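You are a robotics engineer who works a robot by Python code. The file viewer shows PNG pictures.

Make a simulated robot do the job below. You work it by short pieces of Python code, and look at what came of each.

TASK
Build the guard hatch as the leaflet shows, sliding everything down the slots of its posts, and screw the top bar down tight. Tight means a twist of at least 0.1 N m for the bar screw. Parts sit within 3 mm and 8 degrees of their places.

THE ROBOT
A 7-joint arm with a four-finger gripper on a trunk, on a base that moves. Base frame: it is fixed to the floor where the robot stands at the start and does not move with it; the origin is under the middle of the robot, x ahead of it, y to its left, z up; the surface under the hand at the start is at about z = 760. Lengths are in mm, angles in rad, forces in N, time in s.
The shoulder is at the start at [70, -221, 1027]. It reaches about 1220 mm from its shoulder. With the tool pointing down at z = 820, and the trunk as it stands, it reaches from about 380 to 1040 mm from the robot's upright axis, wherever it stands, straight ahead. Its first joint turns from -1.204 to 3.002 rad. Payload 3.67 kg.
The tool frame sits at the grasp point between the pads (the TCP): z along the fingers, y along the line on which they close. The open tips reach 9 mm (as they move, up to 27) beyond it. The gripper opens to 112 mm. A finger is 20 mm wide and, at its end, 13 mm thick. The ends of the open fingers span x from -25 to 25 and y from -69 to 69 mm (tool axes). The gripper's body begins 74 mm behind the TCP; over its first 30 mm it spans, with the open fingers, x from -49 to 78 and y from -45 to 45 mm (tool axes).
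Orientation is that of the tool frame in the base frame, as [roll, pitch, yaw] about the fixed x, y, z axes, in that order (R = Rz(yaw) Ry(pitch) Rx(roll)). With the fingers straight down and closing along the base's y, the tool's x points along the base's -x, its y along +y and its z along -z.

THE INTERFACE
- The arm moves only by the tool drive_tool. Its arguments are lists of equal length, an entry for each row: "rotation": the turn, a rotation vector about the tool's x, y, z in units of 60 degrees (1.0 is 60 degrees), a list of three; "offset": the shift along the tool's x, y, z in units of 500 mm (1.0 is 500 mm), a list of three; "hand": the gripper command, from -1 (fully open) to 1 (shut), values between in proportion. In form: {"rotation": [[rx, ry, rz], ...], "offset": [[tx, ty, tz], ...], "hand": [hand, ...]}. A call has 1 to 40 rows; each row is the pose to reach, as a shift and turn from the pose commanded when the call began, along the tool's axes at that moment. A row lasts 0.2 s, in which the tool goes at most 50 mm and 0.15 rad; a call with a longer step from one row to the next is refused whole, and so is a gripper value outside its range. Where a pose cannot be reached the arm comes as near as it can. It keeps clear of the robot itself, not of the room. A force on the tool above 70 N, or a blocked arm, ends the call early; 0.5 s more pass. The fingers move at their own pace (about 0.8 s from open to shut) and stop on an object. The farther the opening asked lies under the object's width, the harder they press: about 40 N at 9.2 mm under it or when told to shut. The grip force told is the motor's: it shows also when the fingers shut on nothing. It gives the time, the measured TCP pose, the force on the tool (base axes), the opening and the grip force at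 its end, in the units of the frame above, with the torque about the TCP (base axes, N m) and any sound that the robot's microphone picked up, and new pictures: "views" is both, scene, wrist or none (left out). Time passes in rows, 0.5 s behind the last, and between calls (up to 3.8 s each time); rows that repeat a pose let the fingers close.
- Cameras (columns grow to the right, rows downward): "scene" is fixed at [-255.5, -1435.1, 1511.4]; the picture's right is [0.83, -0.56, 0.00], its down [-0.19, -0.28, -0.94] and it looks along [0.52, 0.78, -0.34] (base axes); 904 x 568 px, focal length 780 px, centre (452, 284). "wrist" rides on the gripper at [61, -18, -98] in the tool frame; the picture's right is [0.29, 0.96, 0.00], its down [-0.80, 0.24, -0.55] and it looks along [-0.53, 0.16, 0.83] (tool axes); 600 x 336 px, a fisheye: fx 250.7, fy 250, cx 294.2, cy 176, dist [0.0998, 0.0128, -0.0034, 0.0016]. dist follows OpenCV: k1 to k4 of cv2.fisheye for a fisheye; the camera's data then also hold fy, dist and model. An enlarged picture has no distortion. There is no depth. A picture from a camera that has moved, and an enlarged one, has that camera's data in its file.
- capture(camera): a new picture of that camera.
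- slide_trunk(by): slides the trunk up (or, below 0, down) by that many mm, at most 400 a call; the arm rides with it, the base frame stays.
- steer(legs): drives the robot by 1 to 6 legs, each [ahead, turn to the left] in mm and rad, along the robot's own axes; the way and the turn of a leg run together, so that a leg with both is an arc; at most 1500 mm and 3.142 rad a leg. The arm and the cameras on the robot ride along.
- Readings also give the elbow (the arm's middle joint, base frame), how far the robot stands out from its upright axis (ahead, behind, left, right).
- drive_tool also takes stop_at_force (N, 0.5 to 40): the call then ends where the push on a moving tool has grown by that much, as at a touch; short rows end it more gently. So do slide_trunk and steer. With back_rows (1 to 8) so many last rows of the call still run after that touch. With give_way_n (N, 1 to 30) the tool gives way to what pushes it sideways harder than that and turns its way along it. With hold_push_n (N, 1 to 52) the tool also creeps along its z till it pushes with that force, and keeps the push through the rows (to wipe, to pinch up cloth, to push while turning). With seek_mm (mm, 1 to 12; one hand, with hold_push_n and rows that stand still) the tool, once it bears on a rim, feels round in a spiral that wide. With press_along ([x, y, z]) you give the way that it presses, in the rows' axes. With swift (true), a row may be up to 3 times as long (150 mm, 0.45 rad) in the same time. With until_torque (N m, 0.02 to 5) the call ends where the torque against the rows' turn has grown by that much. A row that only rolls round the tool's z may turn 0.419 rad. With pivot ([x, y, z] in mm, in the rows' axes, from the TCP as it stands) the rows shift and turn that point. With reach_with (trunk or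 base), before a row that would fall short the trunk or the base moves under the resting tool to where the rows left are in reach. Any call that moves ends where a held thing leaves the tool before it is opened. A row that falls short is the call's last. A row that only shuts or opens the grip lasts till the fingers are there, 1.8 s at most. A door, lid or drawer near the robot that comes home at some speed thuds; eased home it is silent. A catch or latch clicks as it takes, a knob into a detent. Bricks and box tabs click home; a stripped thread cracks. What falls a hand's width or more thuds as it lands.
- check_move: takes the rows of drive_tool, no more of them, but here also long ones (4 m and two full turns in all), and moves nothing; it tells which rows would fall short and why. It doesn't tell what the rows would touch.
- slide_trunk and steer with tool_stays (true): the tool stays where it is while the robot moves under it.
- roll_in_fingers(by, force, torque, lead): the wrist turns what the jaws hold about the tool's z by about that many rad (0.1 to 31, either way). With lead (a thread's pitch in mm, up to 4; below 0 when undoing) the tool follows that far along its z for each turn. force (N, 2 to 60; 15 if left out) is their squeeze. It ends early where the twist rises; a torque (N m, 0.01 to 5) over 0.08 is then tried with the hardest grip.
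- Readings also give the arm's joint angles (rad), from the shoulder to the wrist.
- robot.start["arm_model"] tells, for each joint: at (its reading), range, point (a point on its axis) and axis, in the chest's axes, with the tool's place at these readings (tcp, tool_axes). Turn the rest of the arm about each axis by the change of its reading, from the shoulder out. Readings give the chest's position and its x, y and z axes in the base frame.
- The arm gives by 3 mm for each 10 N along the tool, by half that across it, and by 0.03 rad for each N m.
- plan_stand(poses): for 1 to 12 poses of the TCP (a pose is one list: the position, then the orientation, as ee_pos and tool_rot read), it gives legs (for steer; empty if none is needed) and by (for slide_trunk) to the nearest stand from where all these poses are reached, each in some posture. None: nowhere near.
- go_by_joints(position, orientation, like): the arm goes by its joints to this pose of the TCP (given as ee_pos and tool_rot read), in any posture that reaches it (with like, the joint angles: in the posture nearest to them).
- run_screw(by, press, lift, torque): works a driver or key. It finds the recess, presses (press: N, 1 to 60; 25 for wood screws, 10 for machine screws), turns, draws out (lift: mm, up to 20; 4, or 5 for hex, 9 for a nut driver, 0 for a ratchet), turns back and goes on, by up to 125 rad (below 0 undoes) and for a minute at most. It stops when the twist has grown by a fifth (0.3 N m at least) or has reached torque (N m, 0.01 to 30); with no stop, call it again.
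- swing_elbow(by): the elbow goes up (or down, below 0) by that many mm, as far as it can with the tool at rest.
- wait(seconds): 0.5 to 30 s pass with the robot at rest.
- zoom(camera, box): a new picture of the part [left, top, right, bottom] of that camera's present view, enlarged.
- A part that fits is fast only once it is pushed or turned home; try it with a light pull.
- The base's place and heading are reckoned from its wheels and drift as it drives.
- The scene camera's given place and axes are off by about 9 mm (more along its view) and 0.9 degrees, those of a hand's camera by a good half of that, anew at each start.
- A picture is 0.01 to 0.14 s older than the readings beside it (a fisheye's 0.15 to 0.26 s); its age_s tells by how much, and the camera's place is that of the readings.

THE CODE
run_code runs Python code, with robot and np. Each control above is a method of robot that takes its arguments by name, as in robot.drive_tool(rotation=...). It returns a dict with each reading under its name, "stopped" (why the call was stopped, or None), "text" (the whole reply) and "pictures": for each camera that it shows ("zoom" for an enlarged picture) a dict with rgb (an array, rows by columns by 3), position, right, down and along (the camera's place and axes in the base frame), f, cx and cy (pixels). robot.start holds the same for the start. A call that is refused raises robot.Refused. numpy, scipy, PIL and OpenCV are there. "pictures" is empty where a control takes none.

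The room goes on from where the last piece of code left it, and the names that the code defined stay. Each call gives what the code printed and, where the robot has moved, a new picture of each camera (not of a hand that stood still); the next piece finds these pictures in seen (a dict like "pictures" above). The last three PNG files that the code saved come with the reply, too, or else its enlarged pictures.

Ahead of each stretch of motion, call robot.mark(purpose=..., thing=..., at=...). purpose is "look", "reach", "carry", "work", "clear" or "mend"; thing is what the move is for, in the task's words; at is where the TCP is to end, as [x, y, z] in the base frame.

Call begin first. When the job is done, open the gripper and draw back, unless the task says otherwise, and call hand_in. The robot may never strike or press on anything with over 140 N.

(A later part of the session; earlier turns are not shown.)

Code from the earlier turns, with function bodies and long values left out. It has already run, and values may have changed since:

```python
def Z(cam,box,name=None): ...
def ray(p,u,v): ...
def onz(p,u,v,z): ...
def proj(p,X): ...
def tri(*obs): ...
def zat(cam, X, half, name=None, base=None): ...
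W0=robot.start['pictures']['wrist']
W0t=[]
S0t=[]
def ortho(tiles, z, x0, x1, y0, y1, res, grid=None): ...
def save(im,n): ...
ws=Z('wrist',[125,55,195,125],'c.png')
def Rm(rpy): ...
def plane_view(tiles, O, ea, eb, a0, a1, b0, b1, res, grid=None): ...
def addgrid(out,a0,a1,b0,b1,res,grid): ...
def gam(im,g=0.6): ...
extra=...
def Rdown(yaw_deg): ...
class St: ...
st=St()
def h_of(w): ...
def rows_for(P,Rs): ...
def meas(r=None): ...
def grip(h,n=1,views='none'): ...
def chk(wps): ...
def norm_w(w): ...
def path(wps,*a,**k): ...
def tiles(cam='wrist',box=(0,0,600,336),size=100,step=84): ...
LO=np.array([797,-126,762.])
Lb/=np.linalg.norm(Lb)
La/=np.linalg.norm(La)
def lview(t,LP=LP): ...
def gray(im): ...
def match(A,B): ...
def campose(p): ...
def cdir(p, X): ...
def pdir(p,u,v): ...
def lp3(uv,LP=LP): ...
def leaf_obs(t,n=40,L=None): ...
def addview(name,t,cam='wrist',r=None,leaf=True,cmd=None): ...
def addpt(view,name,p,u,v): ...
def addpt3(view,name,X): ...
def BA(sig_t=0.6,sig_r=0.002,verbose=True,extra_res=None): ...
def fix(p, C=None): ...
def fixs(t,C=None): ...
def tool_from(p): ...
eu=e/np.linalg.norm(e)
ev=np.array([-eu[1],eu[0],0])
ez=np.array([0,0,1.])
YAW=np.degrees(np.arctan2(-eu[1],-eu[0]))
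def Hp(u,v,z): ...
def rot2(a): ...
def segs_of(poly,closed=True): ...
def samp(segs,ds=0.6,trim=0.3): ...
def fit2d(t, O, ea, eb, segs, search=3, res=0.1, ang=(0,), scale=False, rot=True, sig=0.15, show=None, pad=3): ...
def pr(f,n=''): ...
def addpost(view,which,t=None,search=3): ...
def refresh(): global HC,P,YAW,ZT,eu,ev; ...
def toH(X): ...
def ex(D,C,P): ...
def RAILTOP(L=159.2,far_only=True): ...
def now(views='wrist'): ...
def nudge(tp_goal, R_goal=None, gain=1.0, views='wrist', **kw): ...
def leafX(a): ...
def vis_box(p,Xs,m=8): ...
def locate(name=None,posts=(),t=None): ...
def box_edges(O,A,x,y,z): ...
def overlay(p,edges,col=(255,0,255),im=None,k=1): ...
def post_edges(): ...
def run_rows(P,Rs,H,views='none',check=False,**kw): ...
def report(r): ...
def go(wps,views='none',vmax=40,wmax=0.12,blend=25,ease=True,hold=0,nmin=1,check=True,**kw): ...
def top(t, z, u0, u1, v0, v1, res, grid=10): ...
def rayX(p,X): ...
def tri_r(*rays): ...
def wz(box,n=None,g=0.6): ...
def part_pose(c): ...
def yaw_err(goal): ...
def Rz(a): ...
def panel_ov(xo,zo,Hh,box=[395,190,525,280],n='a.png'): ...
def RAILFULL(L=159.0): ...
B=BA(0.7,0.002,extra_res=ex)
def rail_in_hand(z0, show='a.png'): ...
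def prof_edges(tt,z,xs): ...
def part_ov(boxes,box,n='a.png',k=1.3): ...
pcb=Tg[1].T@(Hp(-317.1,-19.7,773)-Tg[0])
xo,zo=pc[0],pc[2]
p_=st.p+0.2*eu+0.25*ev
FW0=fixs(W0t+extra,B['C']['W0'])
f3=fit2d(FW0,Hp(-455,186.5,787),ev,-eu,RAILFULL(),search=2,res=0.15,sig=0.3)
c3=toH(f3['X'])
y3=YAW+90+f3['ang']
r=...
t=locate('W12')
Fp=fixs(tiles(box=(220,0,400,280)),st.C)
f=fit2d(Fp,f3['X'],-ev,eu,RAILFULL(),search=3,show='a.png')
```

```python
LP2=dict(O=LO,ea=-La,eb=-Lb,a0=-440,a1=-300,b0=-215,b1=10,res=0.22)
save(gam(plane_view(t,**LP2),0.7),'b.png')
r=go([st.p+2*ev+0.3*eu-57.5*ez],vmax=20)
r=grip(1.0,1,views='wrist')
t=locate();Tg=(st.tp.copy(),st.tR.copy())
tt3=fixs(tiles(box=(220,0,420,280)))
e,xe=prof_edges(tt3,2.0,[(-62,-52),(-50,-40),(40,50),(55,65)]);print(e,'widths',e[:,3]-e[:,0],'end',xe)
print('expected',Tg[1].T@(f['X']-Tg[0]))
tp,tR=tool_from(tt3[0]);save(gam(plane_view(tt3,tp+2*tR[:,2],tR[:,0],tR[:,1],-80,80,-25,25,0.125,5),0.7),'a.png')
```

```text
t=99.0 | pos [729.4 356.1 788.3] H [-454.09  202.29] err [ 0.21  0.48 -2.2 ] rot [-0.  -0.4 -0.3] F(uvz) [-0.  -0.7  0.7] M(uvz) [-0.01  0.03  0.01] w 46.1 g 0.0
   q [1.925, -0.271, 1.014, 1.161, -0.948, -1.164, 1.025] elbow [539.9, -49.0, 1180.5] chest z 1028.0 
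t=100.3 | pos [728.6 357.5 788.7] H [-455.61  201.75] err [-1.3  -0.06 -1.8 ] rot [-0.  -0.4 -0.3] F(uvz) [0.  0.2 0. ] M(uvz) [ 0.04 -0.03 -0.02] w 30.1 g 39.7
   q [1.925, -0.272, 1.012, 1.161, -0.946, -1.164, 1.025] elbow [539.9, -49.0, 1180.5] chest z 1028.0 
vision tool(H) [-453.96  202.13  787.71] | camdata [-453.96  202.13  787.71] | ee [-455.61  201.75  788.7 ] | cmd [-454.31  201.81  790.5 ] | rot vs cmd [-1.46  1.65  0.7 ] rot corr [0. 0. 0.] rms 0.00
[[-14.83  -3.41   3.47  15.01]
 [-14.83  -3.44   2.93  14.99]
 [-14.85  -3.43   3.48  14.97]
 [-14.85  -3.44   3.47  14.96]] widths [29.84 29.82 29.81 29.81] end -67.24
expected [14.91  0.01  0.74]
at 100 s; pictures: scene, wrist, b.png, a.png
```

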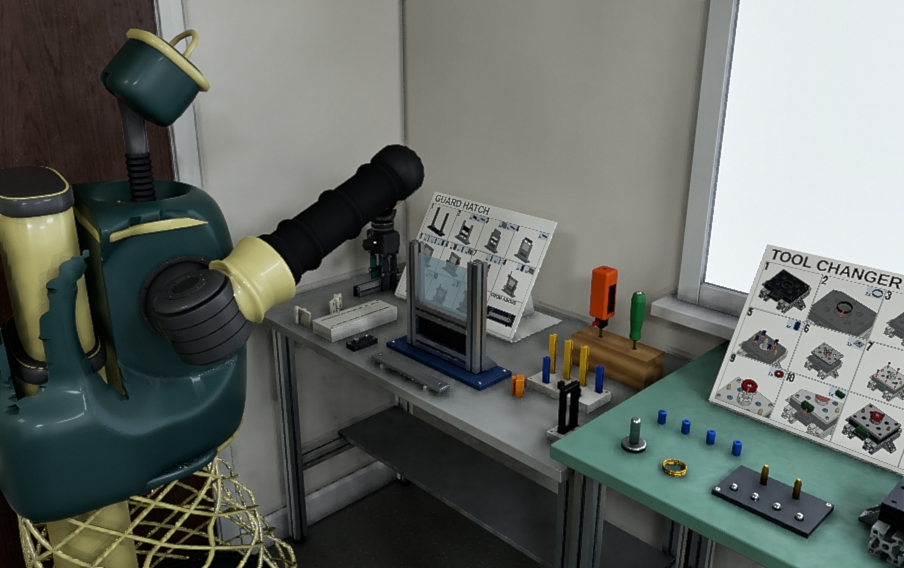

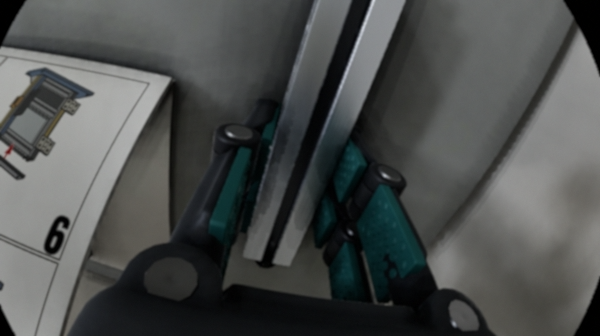

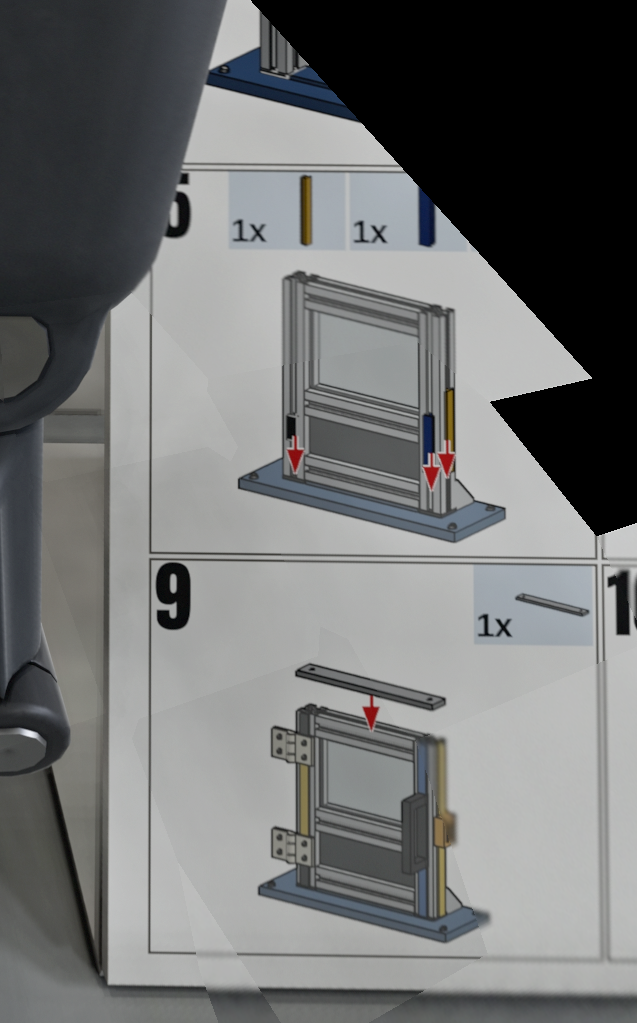

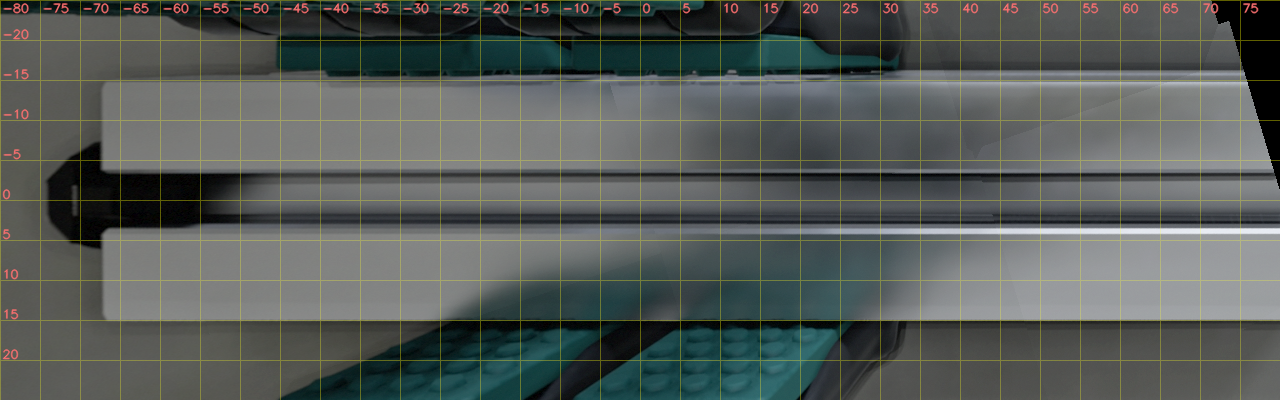

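```python
xo,yo,zo=13.4,-0.1,1.1
robot.mark(purpose='carry',thing='third rail',at=Hp(xo,0,1013).tolist())
c=toH(st.p)
r=go([Hp(c[0],c[1],860),Hp(c[0]+5,c[1]-40,1010),(Hp(-330,90,1090),Rdown(YAW+70)),(Hp(-60,5,1095),Rdown(YAW+3)),(Hp(xo-0.2,0,1088),Rdown(YAW)),Hp(xo-0.2,0,1054)],views='wrist')
t=locate('W13');print(part_pose([xo,yo,zo+30]),yaw_err(YAW))
s4=part_ov([((xo-79.5,xo+79.5),(yo-15,yo+15),(zo,zo+30))],[400,215,500,278])
```

```text
t=105.7 | pos [ 611.4 -140.9 1053.2] H [14.47 -1.14] err [ 1.27 -1.14 -0.8 ] rot [-3.6 -2.   0.7] F(uvz) [ 0.9  0.1 -1.3] M(uvz) [ 0.   -0.04  0.  ] w 30.1 g 39.6
   q [2.714, 0.51, 0.639, 2.004, -0.719, -1.169, 2.222] elbow [290.6, -455.1, 1440.1] chest z 1029.7 
leaflet matches 1191 rms px [0.34 0.41]
vision tool(H) [  15.01   -0.13 1051.46] | camdata [  13.39    0.27 1050.93] | ee [  14.47   -1.14 1053.2 ] | cmd [  13.2   -0.  1054. ] | rot vs cmd [-2.93 -4.12  0.94] rot corr [-0.08 -2.22  0.32] rms 0.35
[   1.74   -0.33 1020.31] 0.0009423459675623747
at 106 s; pictures: scene, wrist, a.png
```

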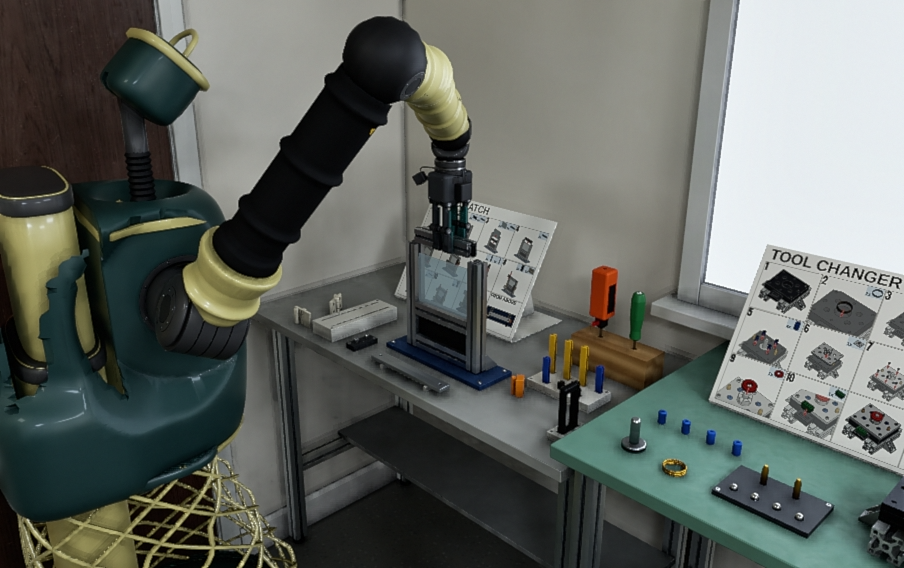

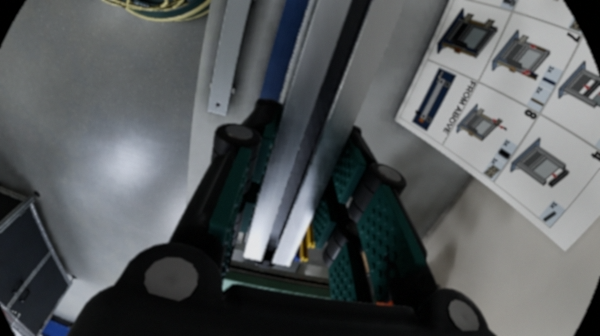

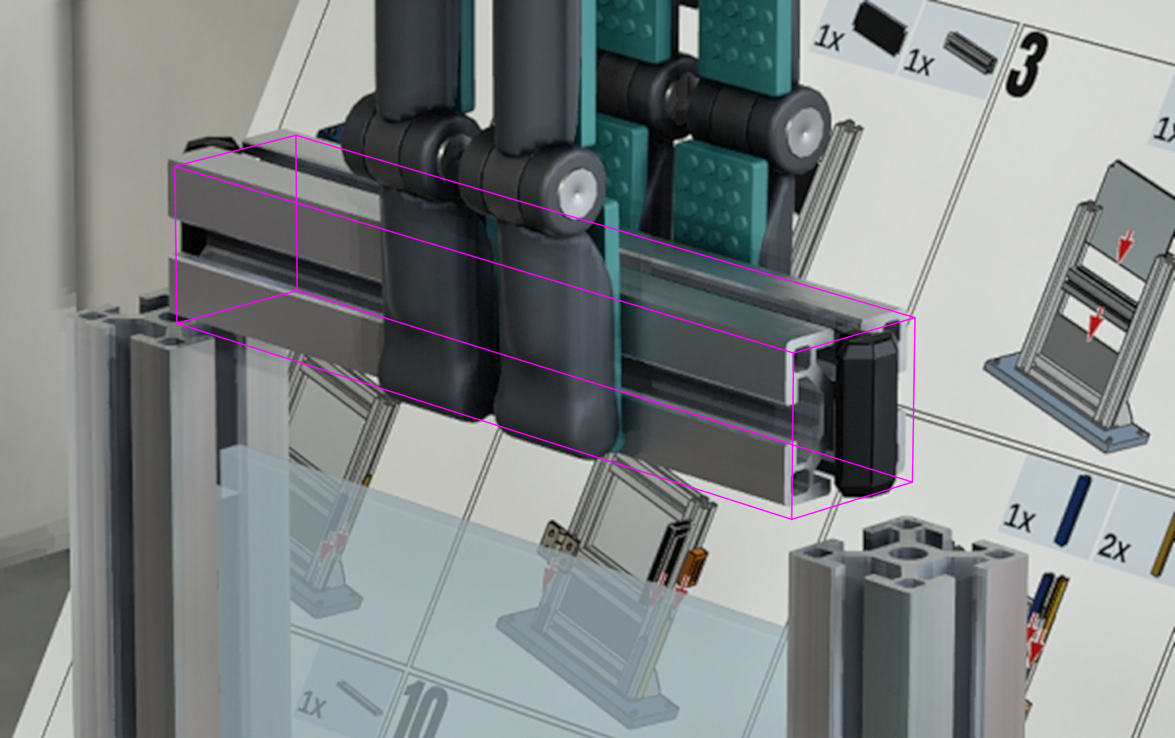

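```python
p_=st.p-0.6*eu+0.1*ev
r=go([p_-3*ez,p_+(1006-p_[2])*ez],vmax=3,ease=False,blend=0.1,views='wrist',stop_at_force=11)
t=locate();print(part_pose([xo,yo,zo]),yaw_err(YAW))
s4=part_ov([((xo-79.5,xo+79.5),(yo-15,yo+15),(zo,zo+30))],[400,225,500,288])
```

```text
t=107.5 | pos [ 612.  -139.6 1044.4] H [13.29 -0.32] err [ 0.69 -0.42  0.  ] rot [3.6 9.  2.7] F(uvz) [-0.1  0.5  0.8] M(uvz) [ 0.02  0.08 -0.03] w 30.1 g 39.6
   q [2.704, 0.517, 0.639, 2.014, -0.726, -1.147, 2.229] elbow [295.0, -459.3, 1435.2] chest z 1028.4 ["stopped in row 6: the force on the tool changed by as much as was asked; the commanded pose now lies on the row's line, as far along as the tool got"]
leaflet matches 1159 rms px [0.35 0.45]
vision tool(H) [  13.56    0.11 1043.35] | camdata [  12.89    0.67 1043.26] | ee [  13.29   -0.32 1044.4 ] | cmd [  12.6    0.1 1044.4] | rot vs cmd [ 3.11 10.03  1.79] rot corr [-0.06 -1.29 -1.62] rms 0.32
[   0.15   -0.01 1042.38] 0.001809586363592075
at 107 s; pictures: scene, wrist, a.png
```

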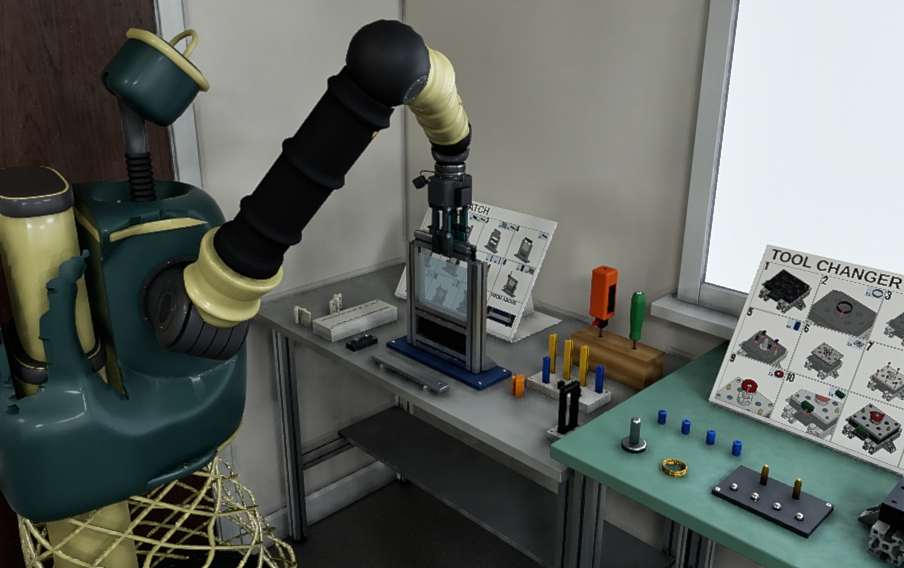

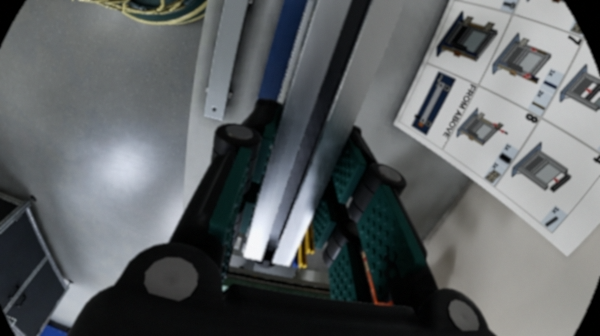

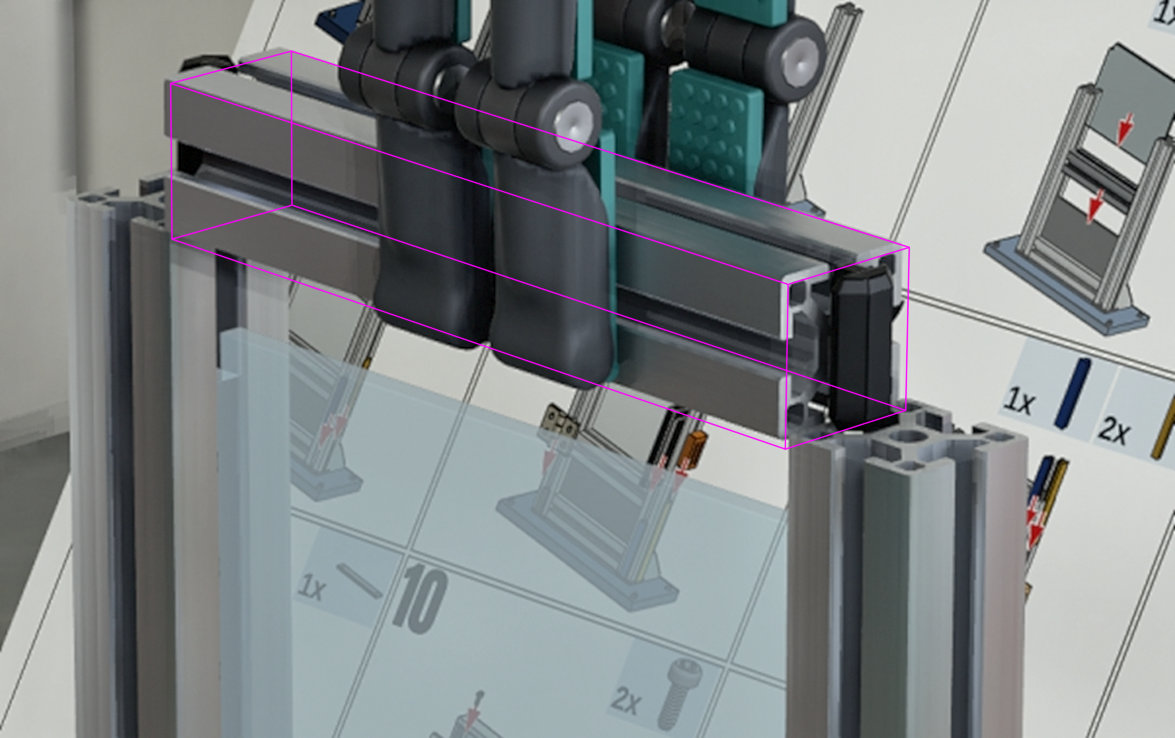

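```python
p_=st.p+1.0*eu
r=go([p_+0.4*ez,p_+(1006-p_[2])*ez],vmax=2,ease=False,blend=0.05,views='wrist',stop_at_force=11)
t=locate();print(part_pose([xo,yo,zo]),yaw_err(YAW))
s4=part_ov([((xo-79.5,xo+79.5),(yo-15,yo+15),(zo,zo+30))],[400,225,500,288])
```

```text
t=112.0 | pos [ 612.6 -139.4 1014. ] H [13.2  0.3] err [-0.4  0.2  0. ] rot [-2.6  1.  -0.3] F(uvz) [ 0.4 -1.2  2.1] M(uvz) [-0.02 -0.01  0.01] w 30.1 g 39.6
   q [2.684, 0.492, 0.606, 2.039, -0.744, -1.091, 2.238] elbow [302.6, -451.0, 1432.9] chest z 1028.4 ["stopped in row 20: the force on the tool changed by as much as was asked; the commanded pose now lies on the row's line, as far along as the tool got"]
leaflet matches 1058 rms px [0.33 0.39]
vision tool(H) [  14.34    0.68 1013.15] | camdata [  14.43    0.93 1014.04] | ee [  13.2    0.3 1014. ] | cmd [  13.6    0.1 1014. ] | rot vs cmd [-3.94 -0.11 -0.79] rot corr [ 0.69 -0.83 -0.42] rms 0.31
[   0.94    0.59 1012.05] -0.0007923071549660321
at 112 s; pictures: scene, wrist, a.png
```

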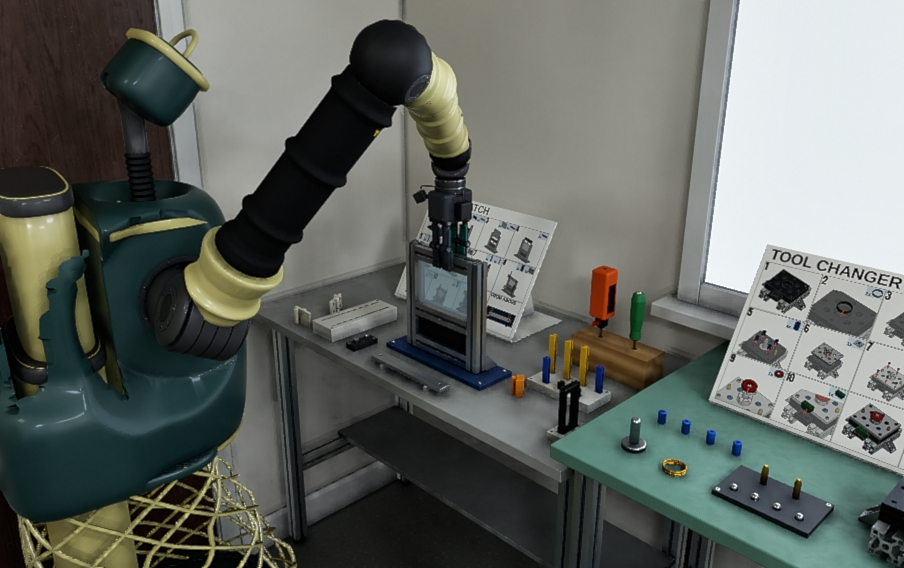

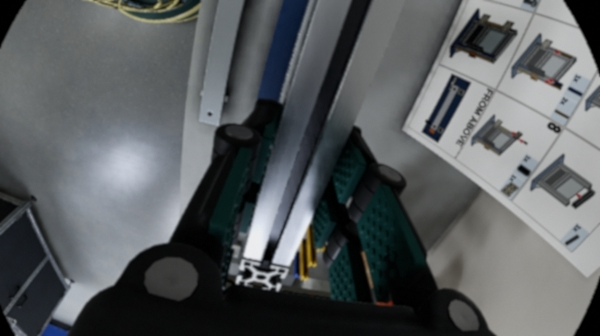

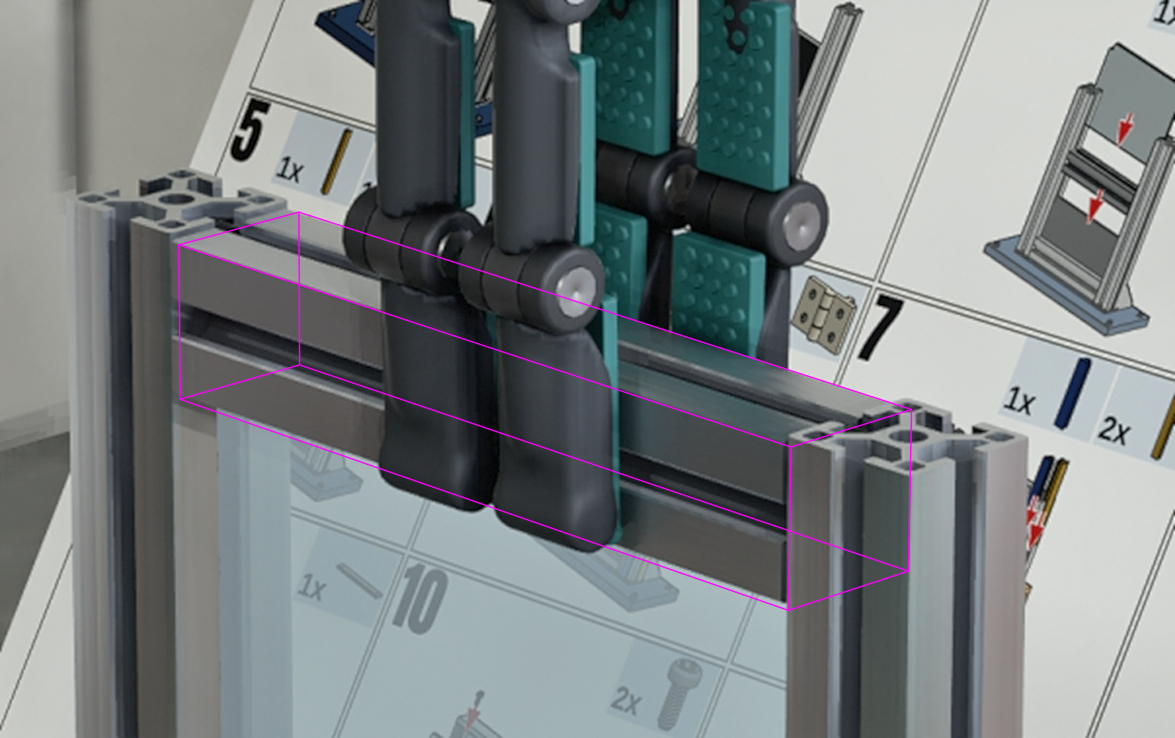

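```python
t=locate('W14',posts=('PR',))
B=BA(0.7,0.002,extra_res=ex,verbose=False);print(B['D'][:3],B['D'][3:]*1000);refresh();HA=np.array([eu,ev,ez]).T
FW0=fixs(W0t+extra,B['C']['W0']);FS0=fixs(S0t)
ws_=fix(ws,B['C']['W0'])
save(gam(top(FW0+[ws_],830,180,400,-60,130,0.2),0.6),'a.png')
sz=fix(Z('scene',[530,325,615,410]));save(gam(sz['rgb'],0.7),'b.png')
```

```text
leaflet matches 1102 rms px [0.34 0.38]
PR d [ 1.6  -0.77] ang 0.05 s 1.0135 q 0.67 [ 627.69 -221.35 1014.1 ]
vision tool(H) [  14.19    0.45 1013.02] | camdata [  14.43    0.93 1014.04] | ee [  13.2    0.3 1014. ] | cmd [  13.6    0.1 1014. ] | rot vs cmd [-3.06 -0.49 -1.2 ] rot corr [ 1.57 -1.21 -0.82] rms 0.34
[-0.36 -1.66  0.01] [13.17 -6.15 -3.16]
HC [ 610.41 -126.44 1014.42] yaw 100.11167339314459 spacing 189.61650243120135
at 112 s; pictures: a.png, b.png
```

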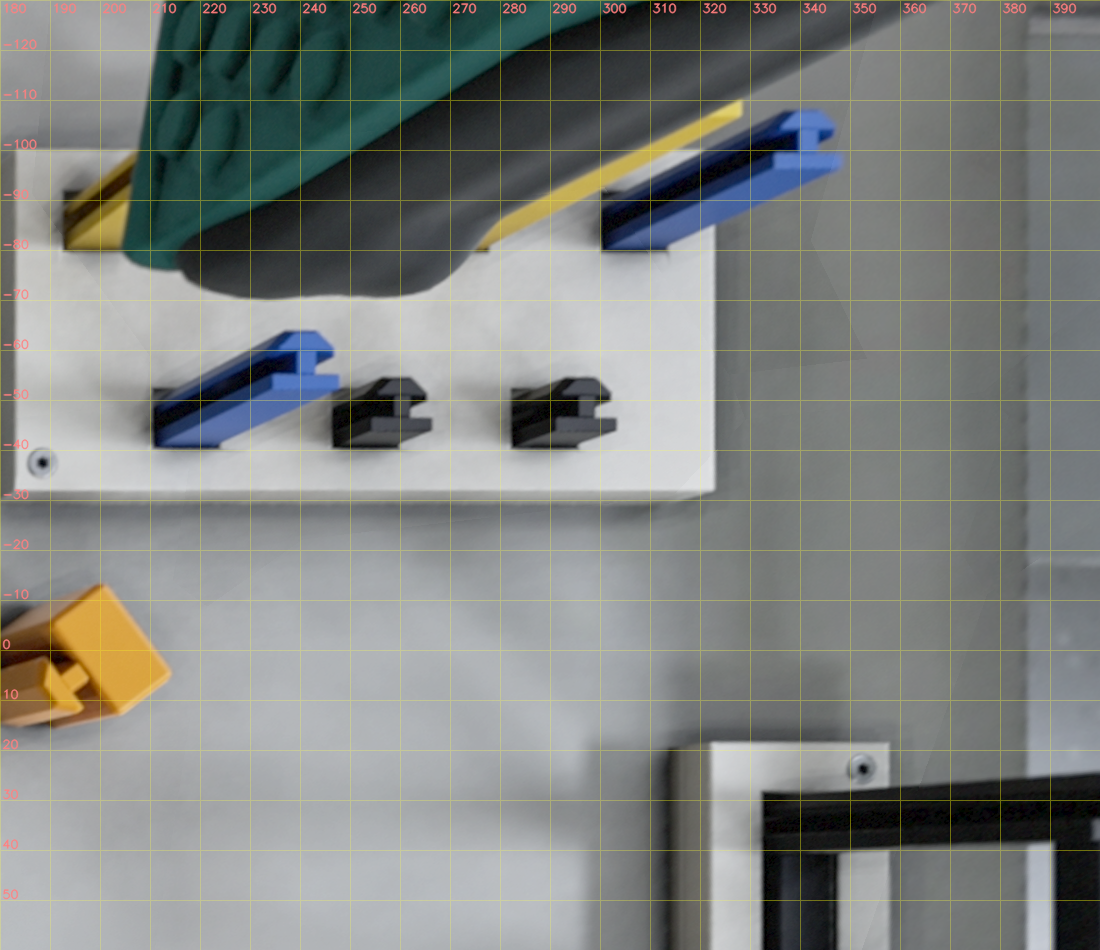

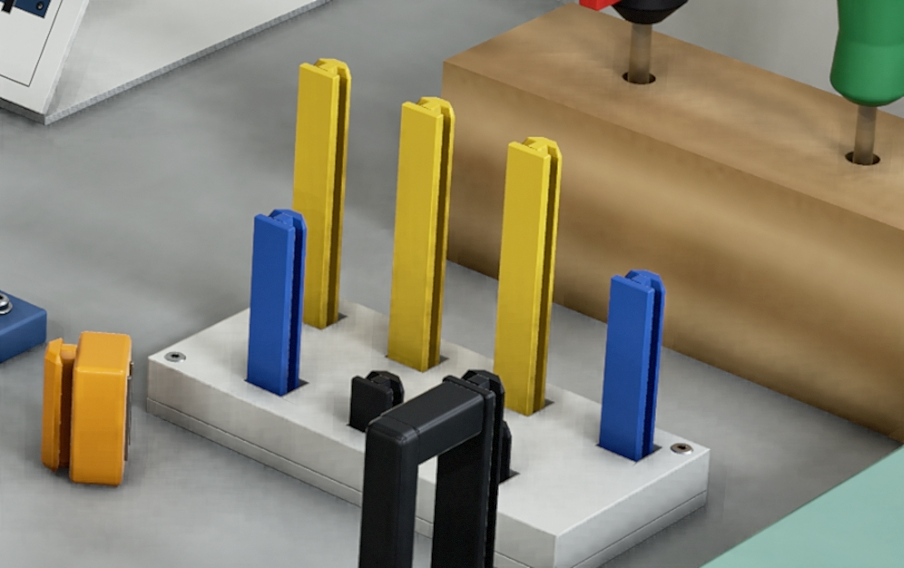

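```python
w0=FW0[0]
def T2(uv,z,p,px,n=''):
    X,e=tri_r(rayX(w0,Hp(uv[0],uv[1],z)),ray(p,*px));print(n,toH(X),e);return toH(X)
T2((234.3,52.0),830,sz,(254,216),'blueF FL');T2((247.7,52),830,sz,(286,226),'blueF FR')
T2((334.7,96.3),830,sz,(611,276),'blueB FL');T2((348.3,96.3),830,sz,(646,288),'blueB FR')
T2((254.3,44),830,sz,(351,377),'black1 FL');T2((328.5,107),830,sz,(541,154),'yellow3 FR')
T2((188.4,37.5),830,sz,(175,357),'holder screw');T2((210.5,40.6),830,sz,(247,380),'blueF pocket FL');T2((300.2,80),830,sz,(598,445),'blueB pocket FL')
T2((200.5,13.3),830,sz,(131,336),'catch?')
def onv(p,u,v,vv):
    o,d=ray(p,u,v);return toH(o+d*((Hp(0,vv,0)-o)@ev)/(d@ev))
for n,px in (('y1 FL',(300,64)),('y1 FR',(332,74)),('y2 FL',(402,104)),('y2 FR',(434,115)),('y3 FL',(508,143)),('y3 FR',(541,154))): print(n,onv(sz,*px,93.8))
save(gam(top([ws_],840,220,250,42,72,0.04,2),0.6),'a.png')
```

```text
blueF FL [233.19  51.53 832.64] [0.16, 0.16]
blueF FR [245.88  51.22 833.85] [0.11, 0.11]
blueB FL [332.99  95.62 832.9 ] [0.31, 0.31]
blueB FR [345.82  95.27 833.75] [0.21, 0.21]
black1 FL [273.14  51.74 792.96] [0.03, 0.03]
yellow3 FR [305.78  95.23 863.87] [0.11, 0.11]
holder screw [207.98  47.91 776.77] [0.0, 0.0]
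blueF pocket FL [233.02  51.78 776.61] [0.48, 0.48]
blueB pocket FL [332.93  95.59 776.56] [0.32, 0.32]
catch? [213.98  18.43 796.55] [0.42, 0.42]
y1 FL [215.06  93.8  864.2 ]
y1 FR [227.6  93.8 864.9]
y2 FL [254.75  93.8  863.74]
y2 FR [266.9  93.8 864.1]
y3 FL [294.58  93.8  864.1 ]
y3 FR [306.67  93.8  864.57]
at 112 s; pictures: a.png
```

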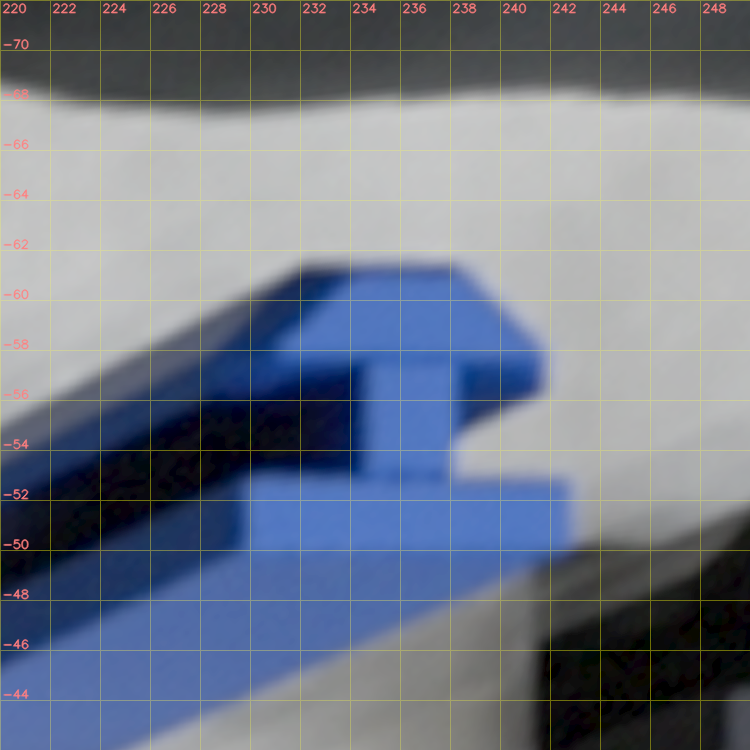

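```python
robot.mark(purpose='clear',thing='third rail',at=Hp(14,0,1060).tolist())
grip(h_of(42))
r=go([Hp(13.6,0,1052)],vmax=35)
robot.mark(purpose='reach',thing='yellow strip',at=Hp(314.5,101.3,873).tolist())
r=go([(Hp(40,10,1075),Rdown(YAW),h_of(36)),(Hp(240,85,1060),None,h_of(26)),Hp(314.5,101.3,980),Hp(314.5,101.3,906)],views='wrist')
tp,tR=now()
Fp=fixs(tiles(box=(170,0,500,290)))
save(gam(top(Fp,864,205,375,40,140,0.125,10),0.7),'a.png')
```

```text
t=112.5 | pos [ 612.7 -139.9 1013.7] H [13.65 -0.11] err [ 0.11  0.21 -0.3 ] rot [-2.6  1.  -0.3] F(uvz) [-0.2  0.   0.3] M(uvz) [ 0.04 -0.01 -0.04] w 41.6 g 0.0
   q [2.684, 0.494, 0.606, 2.039, -0.744, -1.091, 2.238] elbow [302.6, -451.0, 1432.9] chest z 1028.5 
t=113.7 | pos [ 613.2 -138.9 1052. ] H [12.75  0.56] err [-0.85  0.56  0.  ] rot [-0.6  2.  -0.3] F(uvz) [-0.2  0.   0.1] M(uvz) [ 0.03 -0.01 -0.02] w 41.6 g 0.0
   q [2.719, 0.503, 0.63, 2.004, -0.709, -1.159, 2.217] elbow [287.1, -454.5, 1440.3] chest z 1028.3 
t=116.8 | pos [ 765.  -419.3  903.1] H [315.45 100.77] err [ 0.95 -0.53 -2.9 ] rot [-1.6  1.  -0.3] F(uvz) [-0.2  0.2  0.9] M(uvz) [0.   0.01 0.05] w 26.1 g 0.0
   q [2.45, 0.747, 0.414, 1.66, -0.946, -1.136, 1.796] elbow [342.2, -562.9, 1307.2] chest z 1028.7 
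tool(H) [315.08 102.75 903.87] err vs cmd (uvz) [ 0.58  1.45 -2.13] rot err uvz mrad [0.53 3.46 0.15]
at 117 s; pictures: scene, wrist, a.png
```

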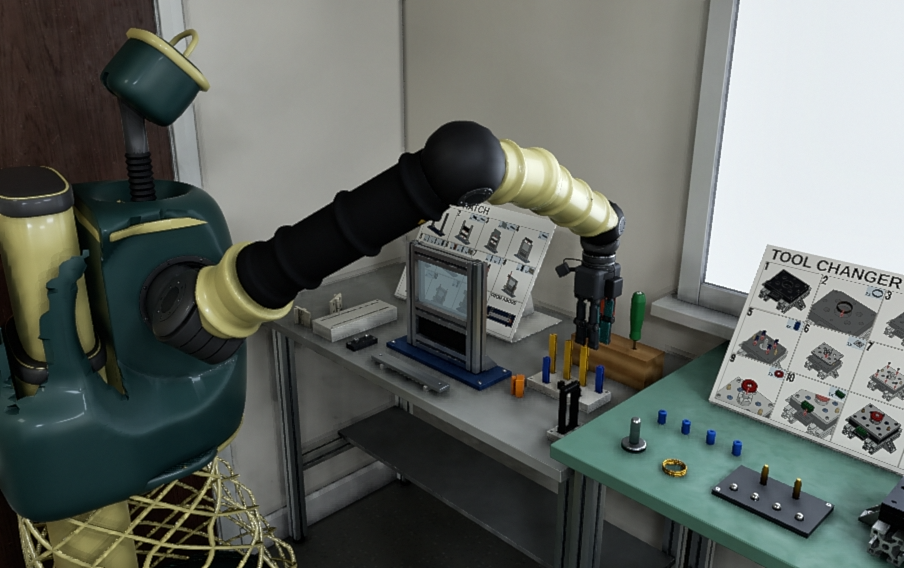

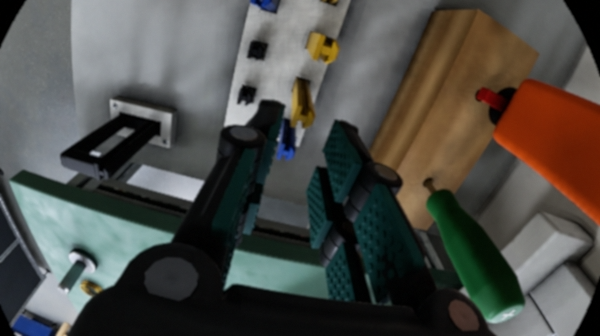

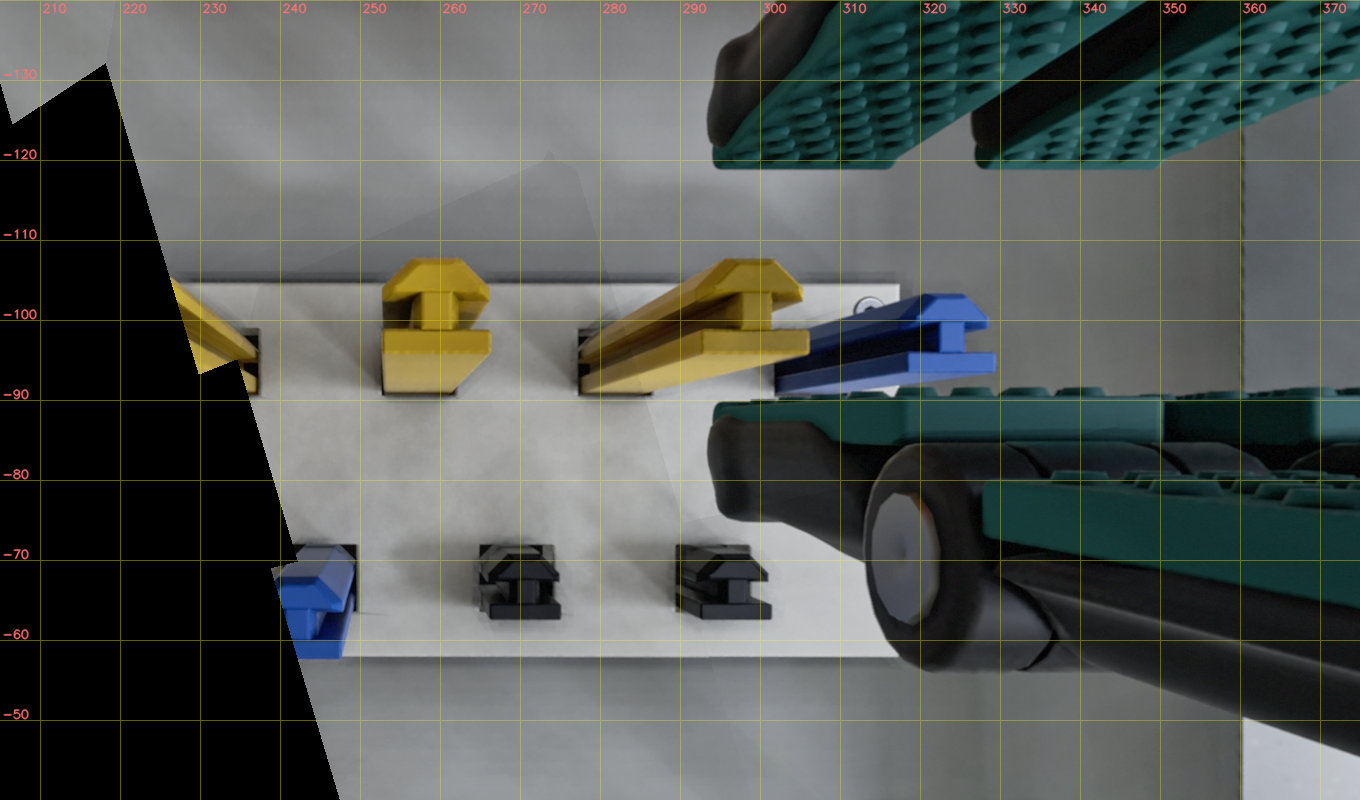

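```python
W15t=fixs(tiles(box=(40,0,600,290)))
robot.mark(purpose='reach',thing='yellow strip',at=Hp(314.5,101.7,873).tolist())
r=go([st.p+(Hp(314.4,101.7,873)-st.tp)],vmax=15)
r=grip(1.0,1,views='wrist');now()
def tool_view(t,O,ea,eb,a0,a1,b0,b1,res,grid=5):
    tp,tR=tool_from(t[0]);return plane_view(t,tp+tR@np.array(O,float),tR@np.array(ea,float),tR@np.array(eb,float),a0,a1,b0,b1,res,grid)
g_=[fix(Z('wrist',[265,60,345,140])),fix(Z('wrist',[265,110,345,190]))]
save(gam(np.hstack([g_[0]['rgb'],g_[1]['rgb']]),0.6),'a.png')
sg=Z('scene',[545,300,625,380]);save(gam(sg['rgb'],0.7),'b.png')
```

```text
t=118.1 | pos [ 764.5 -416.8  873.6] H [312.9  100.72] err [-0.92  0.47 -1.53] rot [ 1.6 -1.   0.7] F(uvz) [ 0.2 -0.  -0.4] M(uvz) [-0.   -0.01  0.  ] w 26.1 g 0.1
   q [2.417, 0.75, 0.408, 1.676, -0.97, -1.093, 1.812] elbow [352.5, -563.7, 1297.7] chest z 1028.4 
t=119.3 | pos [ 764.7 -416.8  874. ] H [312.93 100.91] err [-0.88  0.66 -1.13] rot [ 1.6 -1.   0.7] F(uvz) [ 0.  -0.1  0.1] M(uvz) [-0.04 -0.02 -0.04] w 12.4 g 39.8
   q [2.419, 0.75, 0.408, 1.676, -0.969, -1.093, 1.812] elbow [353.2, -567.4, 1300.4] chest z 1028.4 
tool(H) [314.37 102.29 874.88] err vs cmd (uvz) [ 0.55  2.04 -0.24] rot err uvz mrad [1.51 1.93 1.93]
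at 119 s; pictures: scene, wrist, a.png, b.png
```

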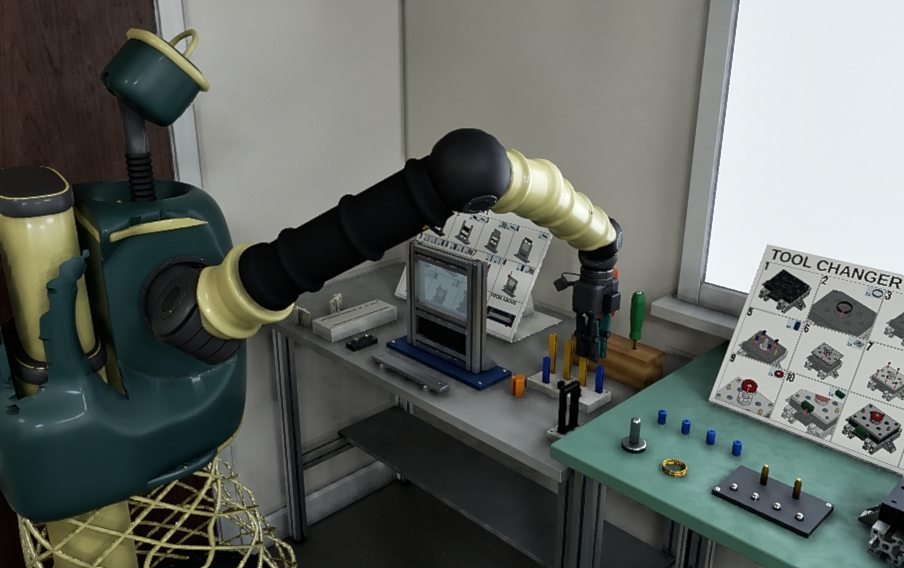

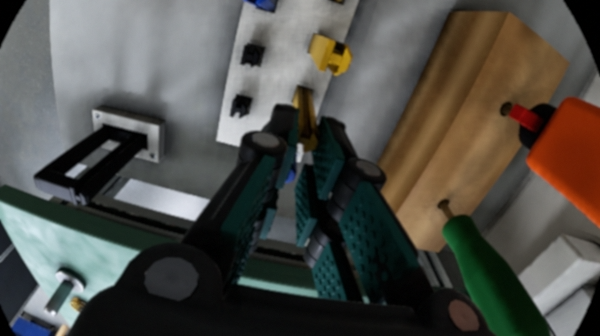

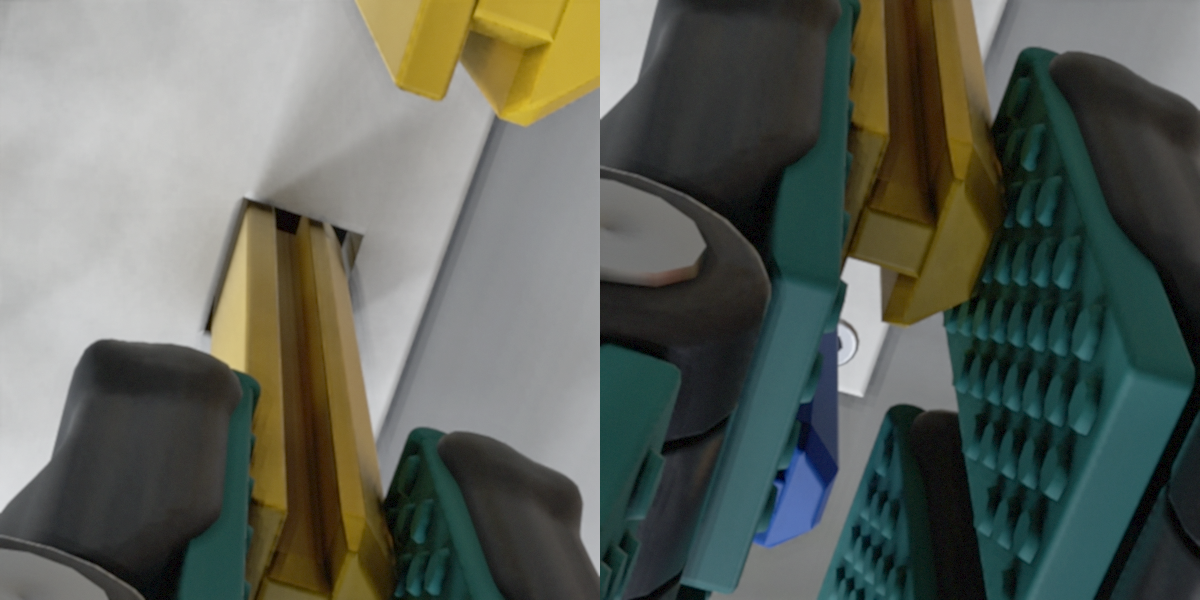

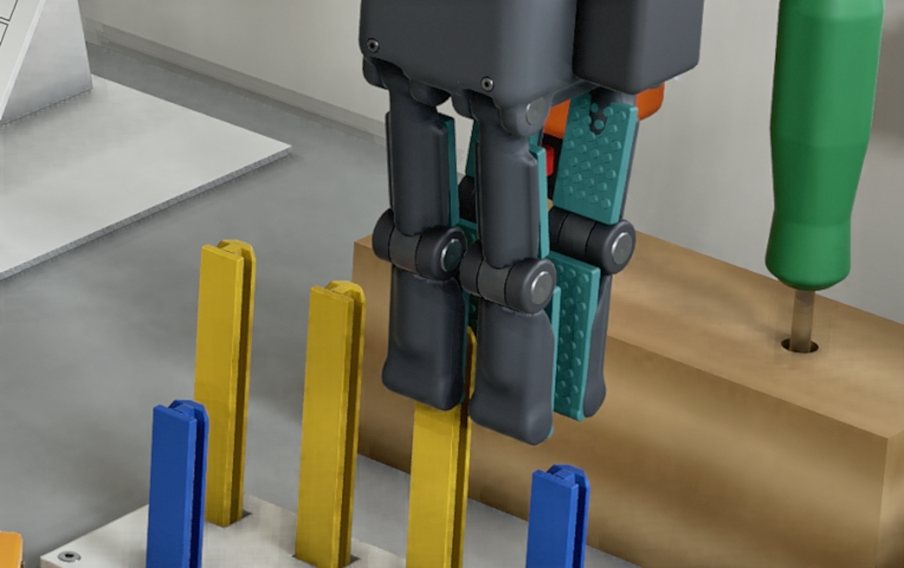

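```python
print('strip top in tool',st.tR.T@(Hp(299.4,101.7,864)-st.tp))
UP=94.8
robot.mark(purpose='carry',thing='yellow strip',at=Hp(UP+12.8,15,1044).tolist())
r=go([st.p+24*ez],vmax=10,stop_at_force=12)
assert r['stopped'] is None
c=toH(st.p)
r=go([Hp(c[0],c[1],1000),(Hp(240,70,1130),Rdown(YAW+40)),(Hp(UP+14,15,1168),Rdown(YAW+90)),Hp(UP+12.8,15,1160),Hp(UP+12.8,15,1136)],views='wrist')
t=locate('W16',posts=('PR',))
g_=wz([270,70,330,130],'a.png')
sg=Z('scene',[450,205,520,275]);save(gam(sg['rgb'],0.7),'b.png')
```

```text
strip top in tool [14.95 -0.58 10.91]
t=120.8 | pos [ 766.  -417.9  898.2] H [314.25 102.  ] err [ 0.43  1.75 -0.93] rot [1.6 0.  0.7] F(uvz) [-0.4  0.3 -0.2] M(uvz) [-0.01 -0.01  0.02] w 12.4 g 39.4
   q [2.449, 0.745, 0.408, 1.665, -0.946, -1.124, 1.798] elbow [346.0, -561.3, 1306.7] chest z 1028.4 
t=125.0 | pos [ 645.2 -227.5 1134.7] H [105.59  16.5 ] err [-2.01  1.5  -1.3 ] rot [ 0.  -1.6  0.1] F(uvz) [ 0.7 -0.3 -0.5] M(uvz) [ 0.01 -0.    0.  ] w 12.4 g 39.9
   q [2.618, 0.749, 0.859, 1.848, -0.874, -1.51, 0.632] elbow [290.2, -556.1, 1360.2] chest z 1026.7 
leaflet matches 283 rms px [0.46 0.47]
PR d [-0.56  1.22] ang 0.23 s 0.9759 q 0.77 [ 625.76 -219.44 1014.38]
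vision tool(H) [ 107.57   16.04 1138.35] | camdata [ 106.45   15.47 1133.76] | ee [ 105.59   16.5  1134.7 ] | cmd [ 107.6   15.  1136. ] | rot vs cmd [ 1.14 -2.66 -0.89] rot corr [-2.57 -0.76  2.58] rms 0.91
at 125 s; pictures: scene, wrist, a.png, b.png
```

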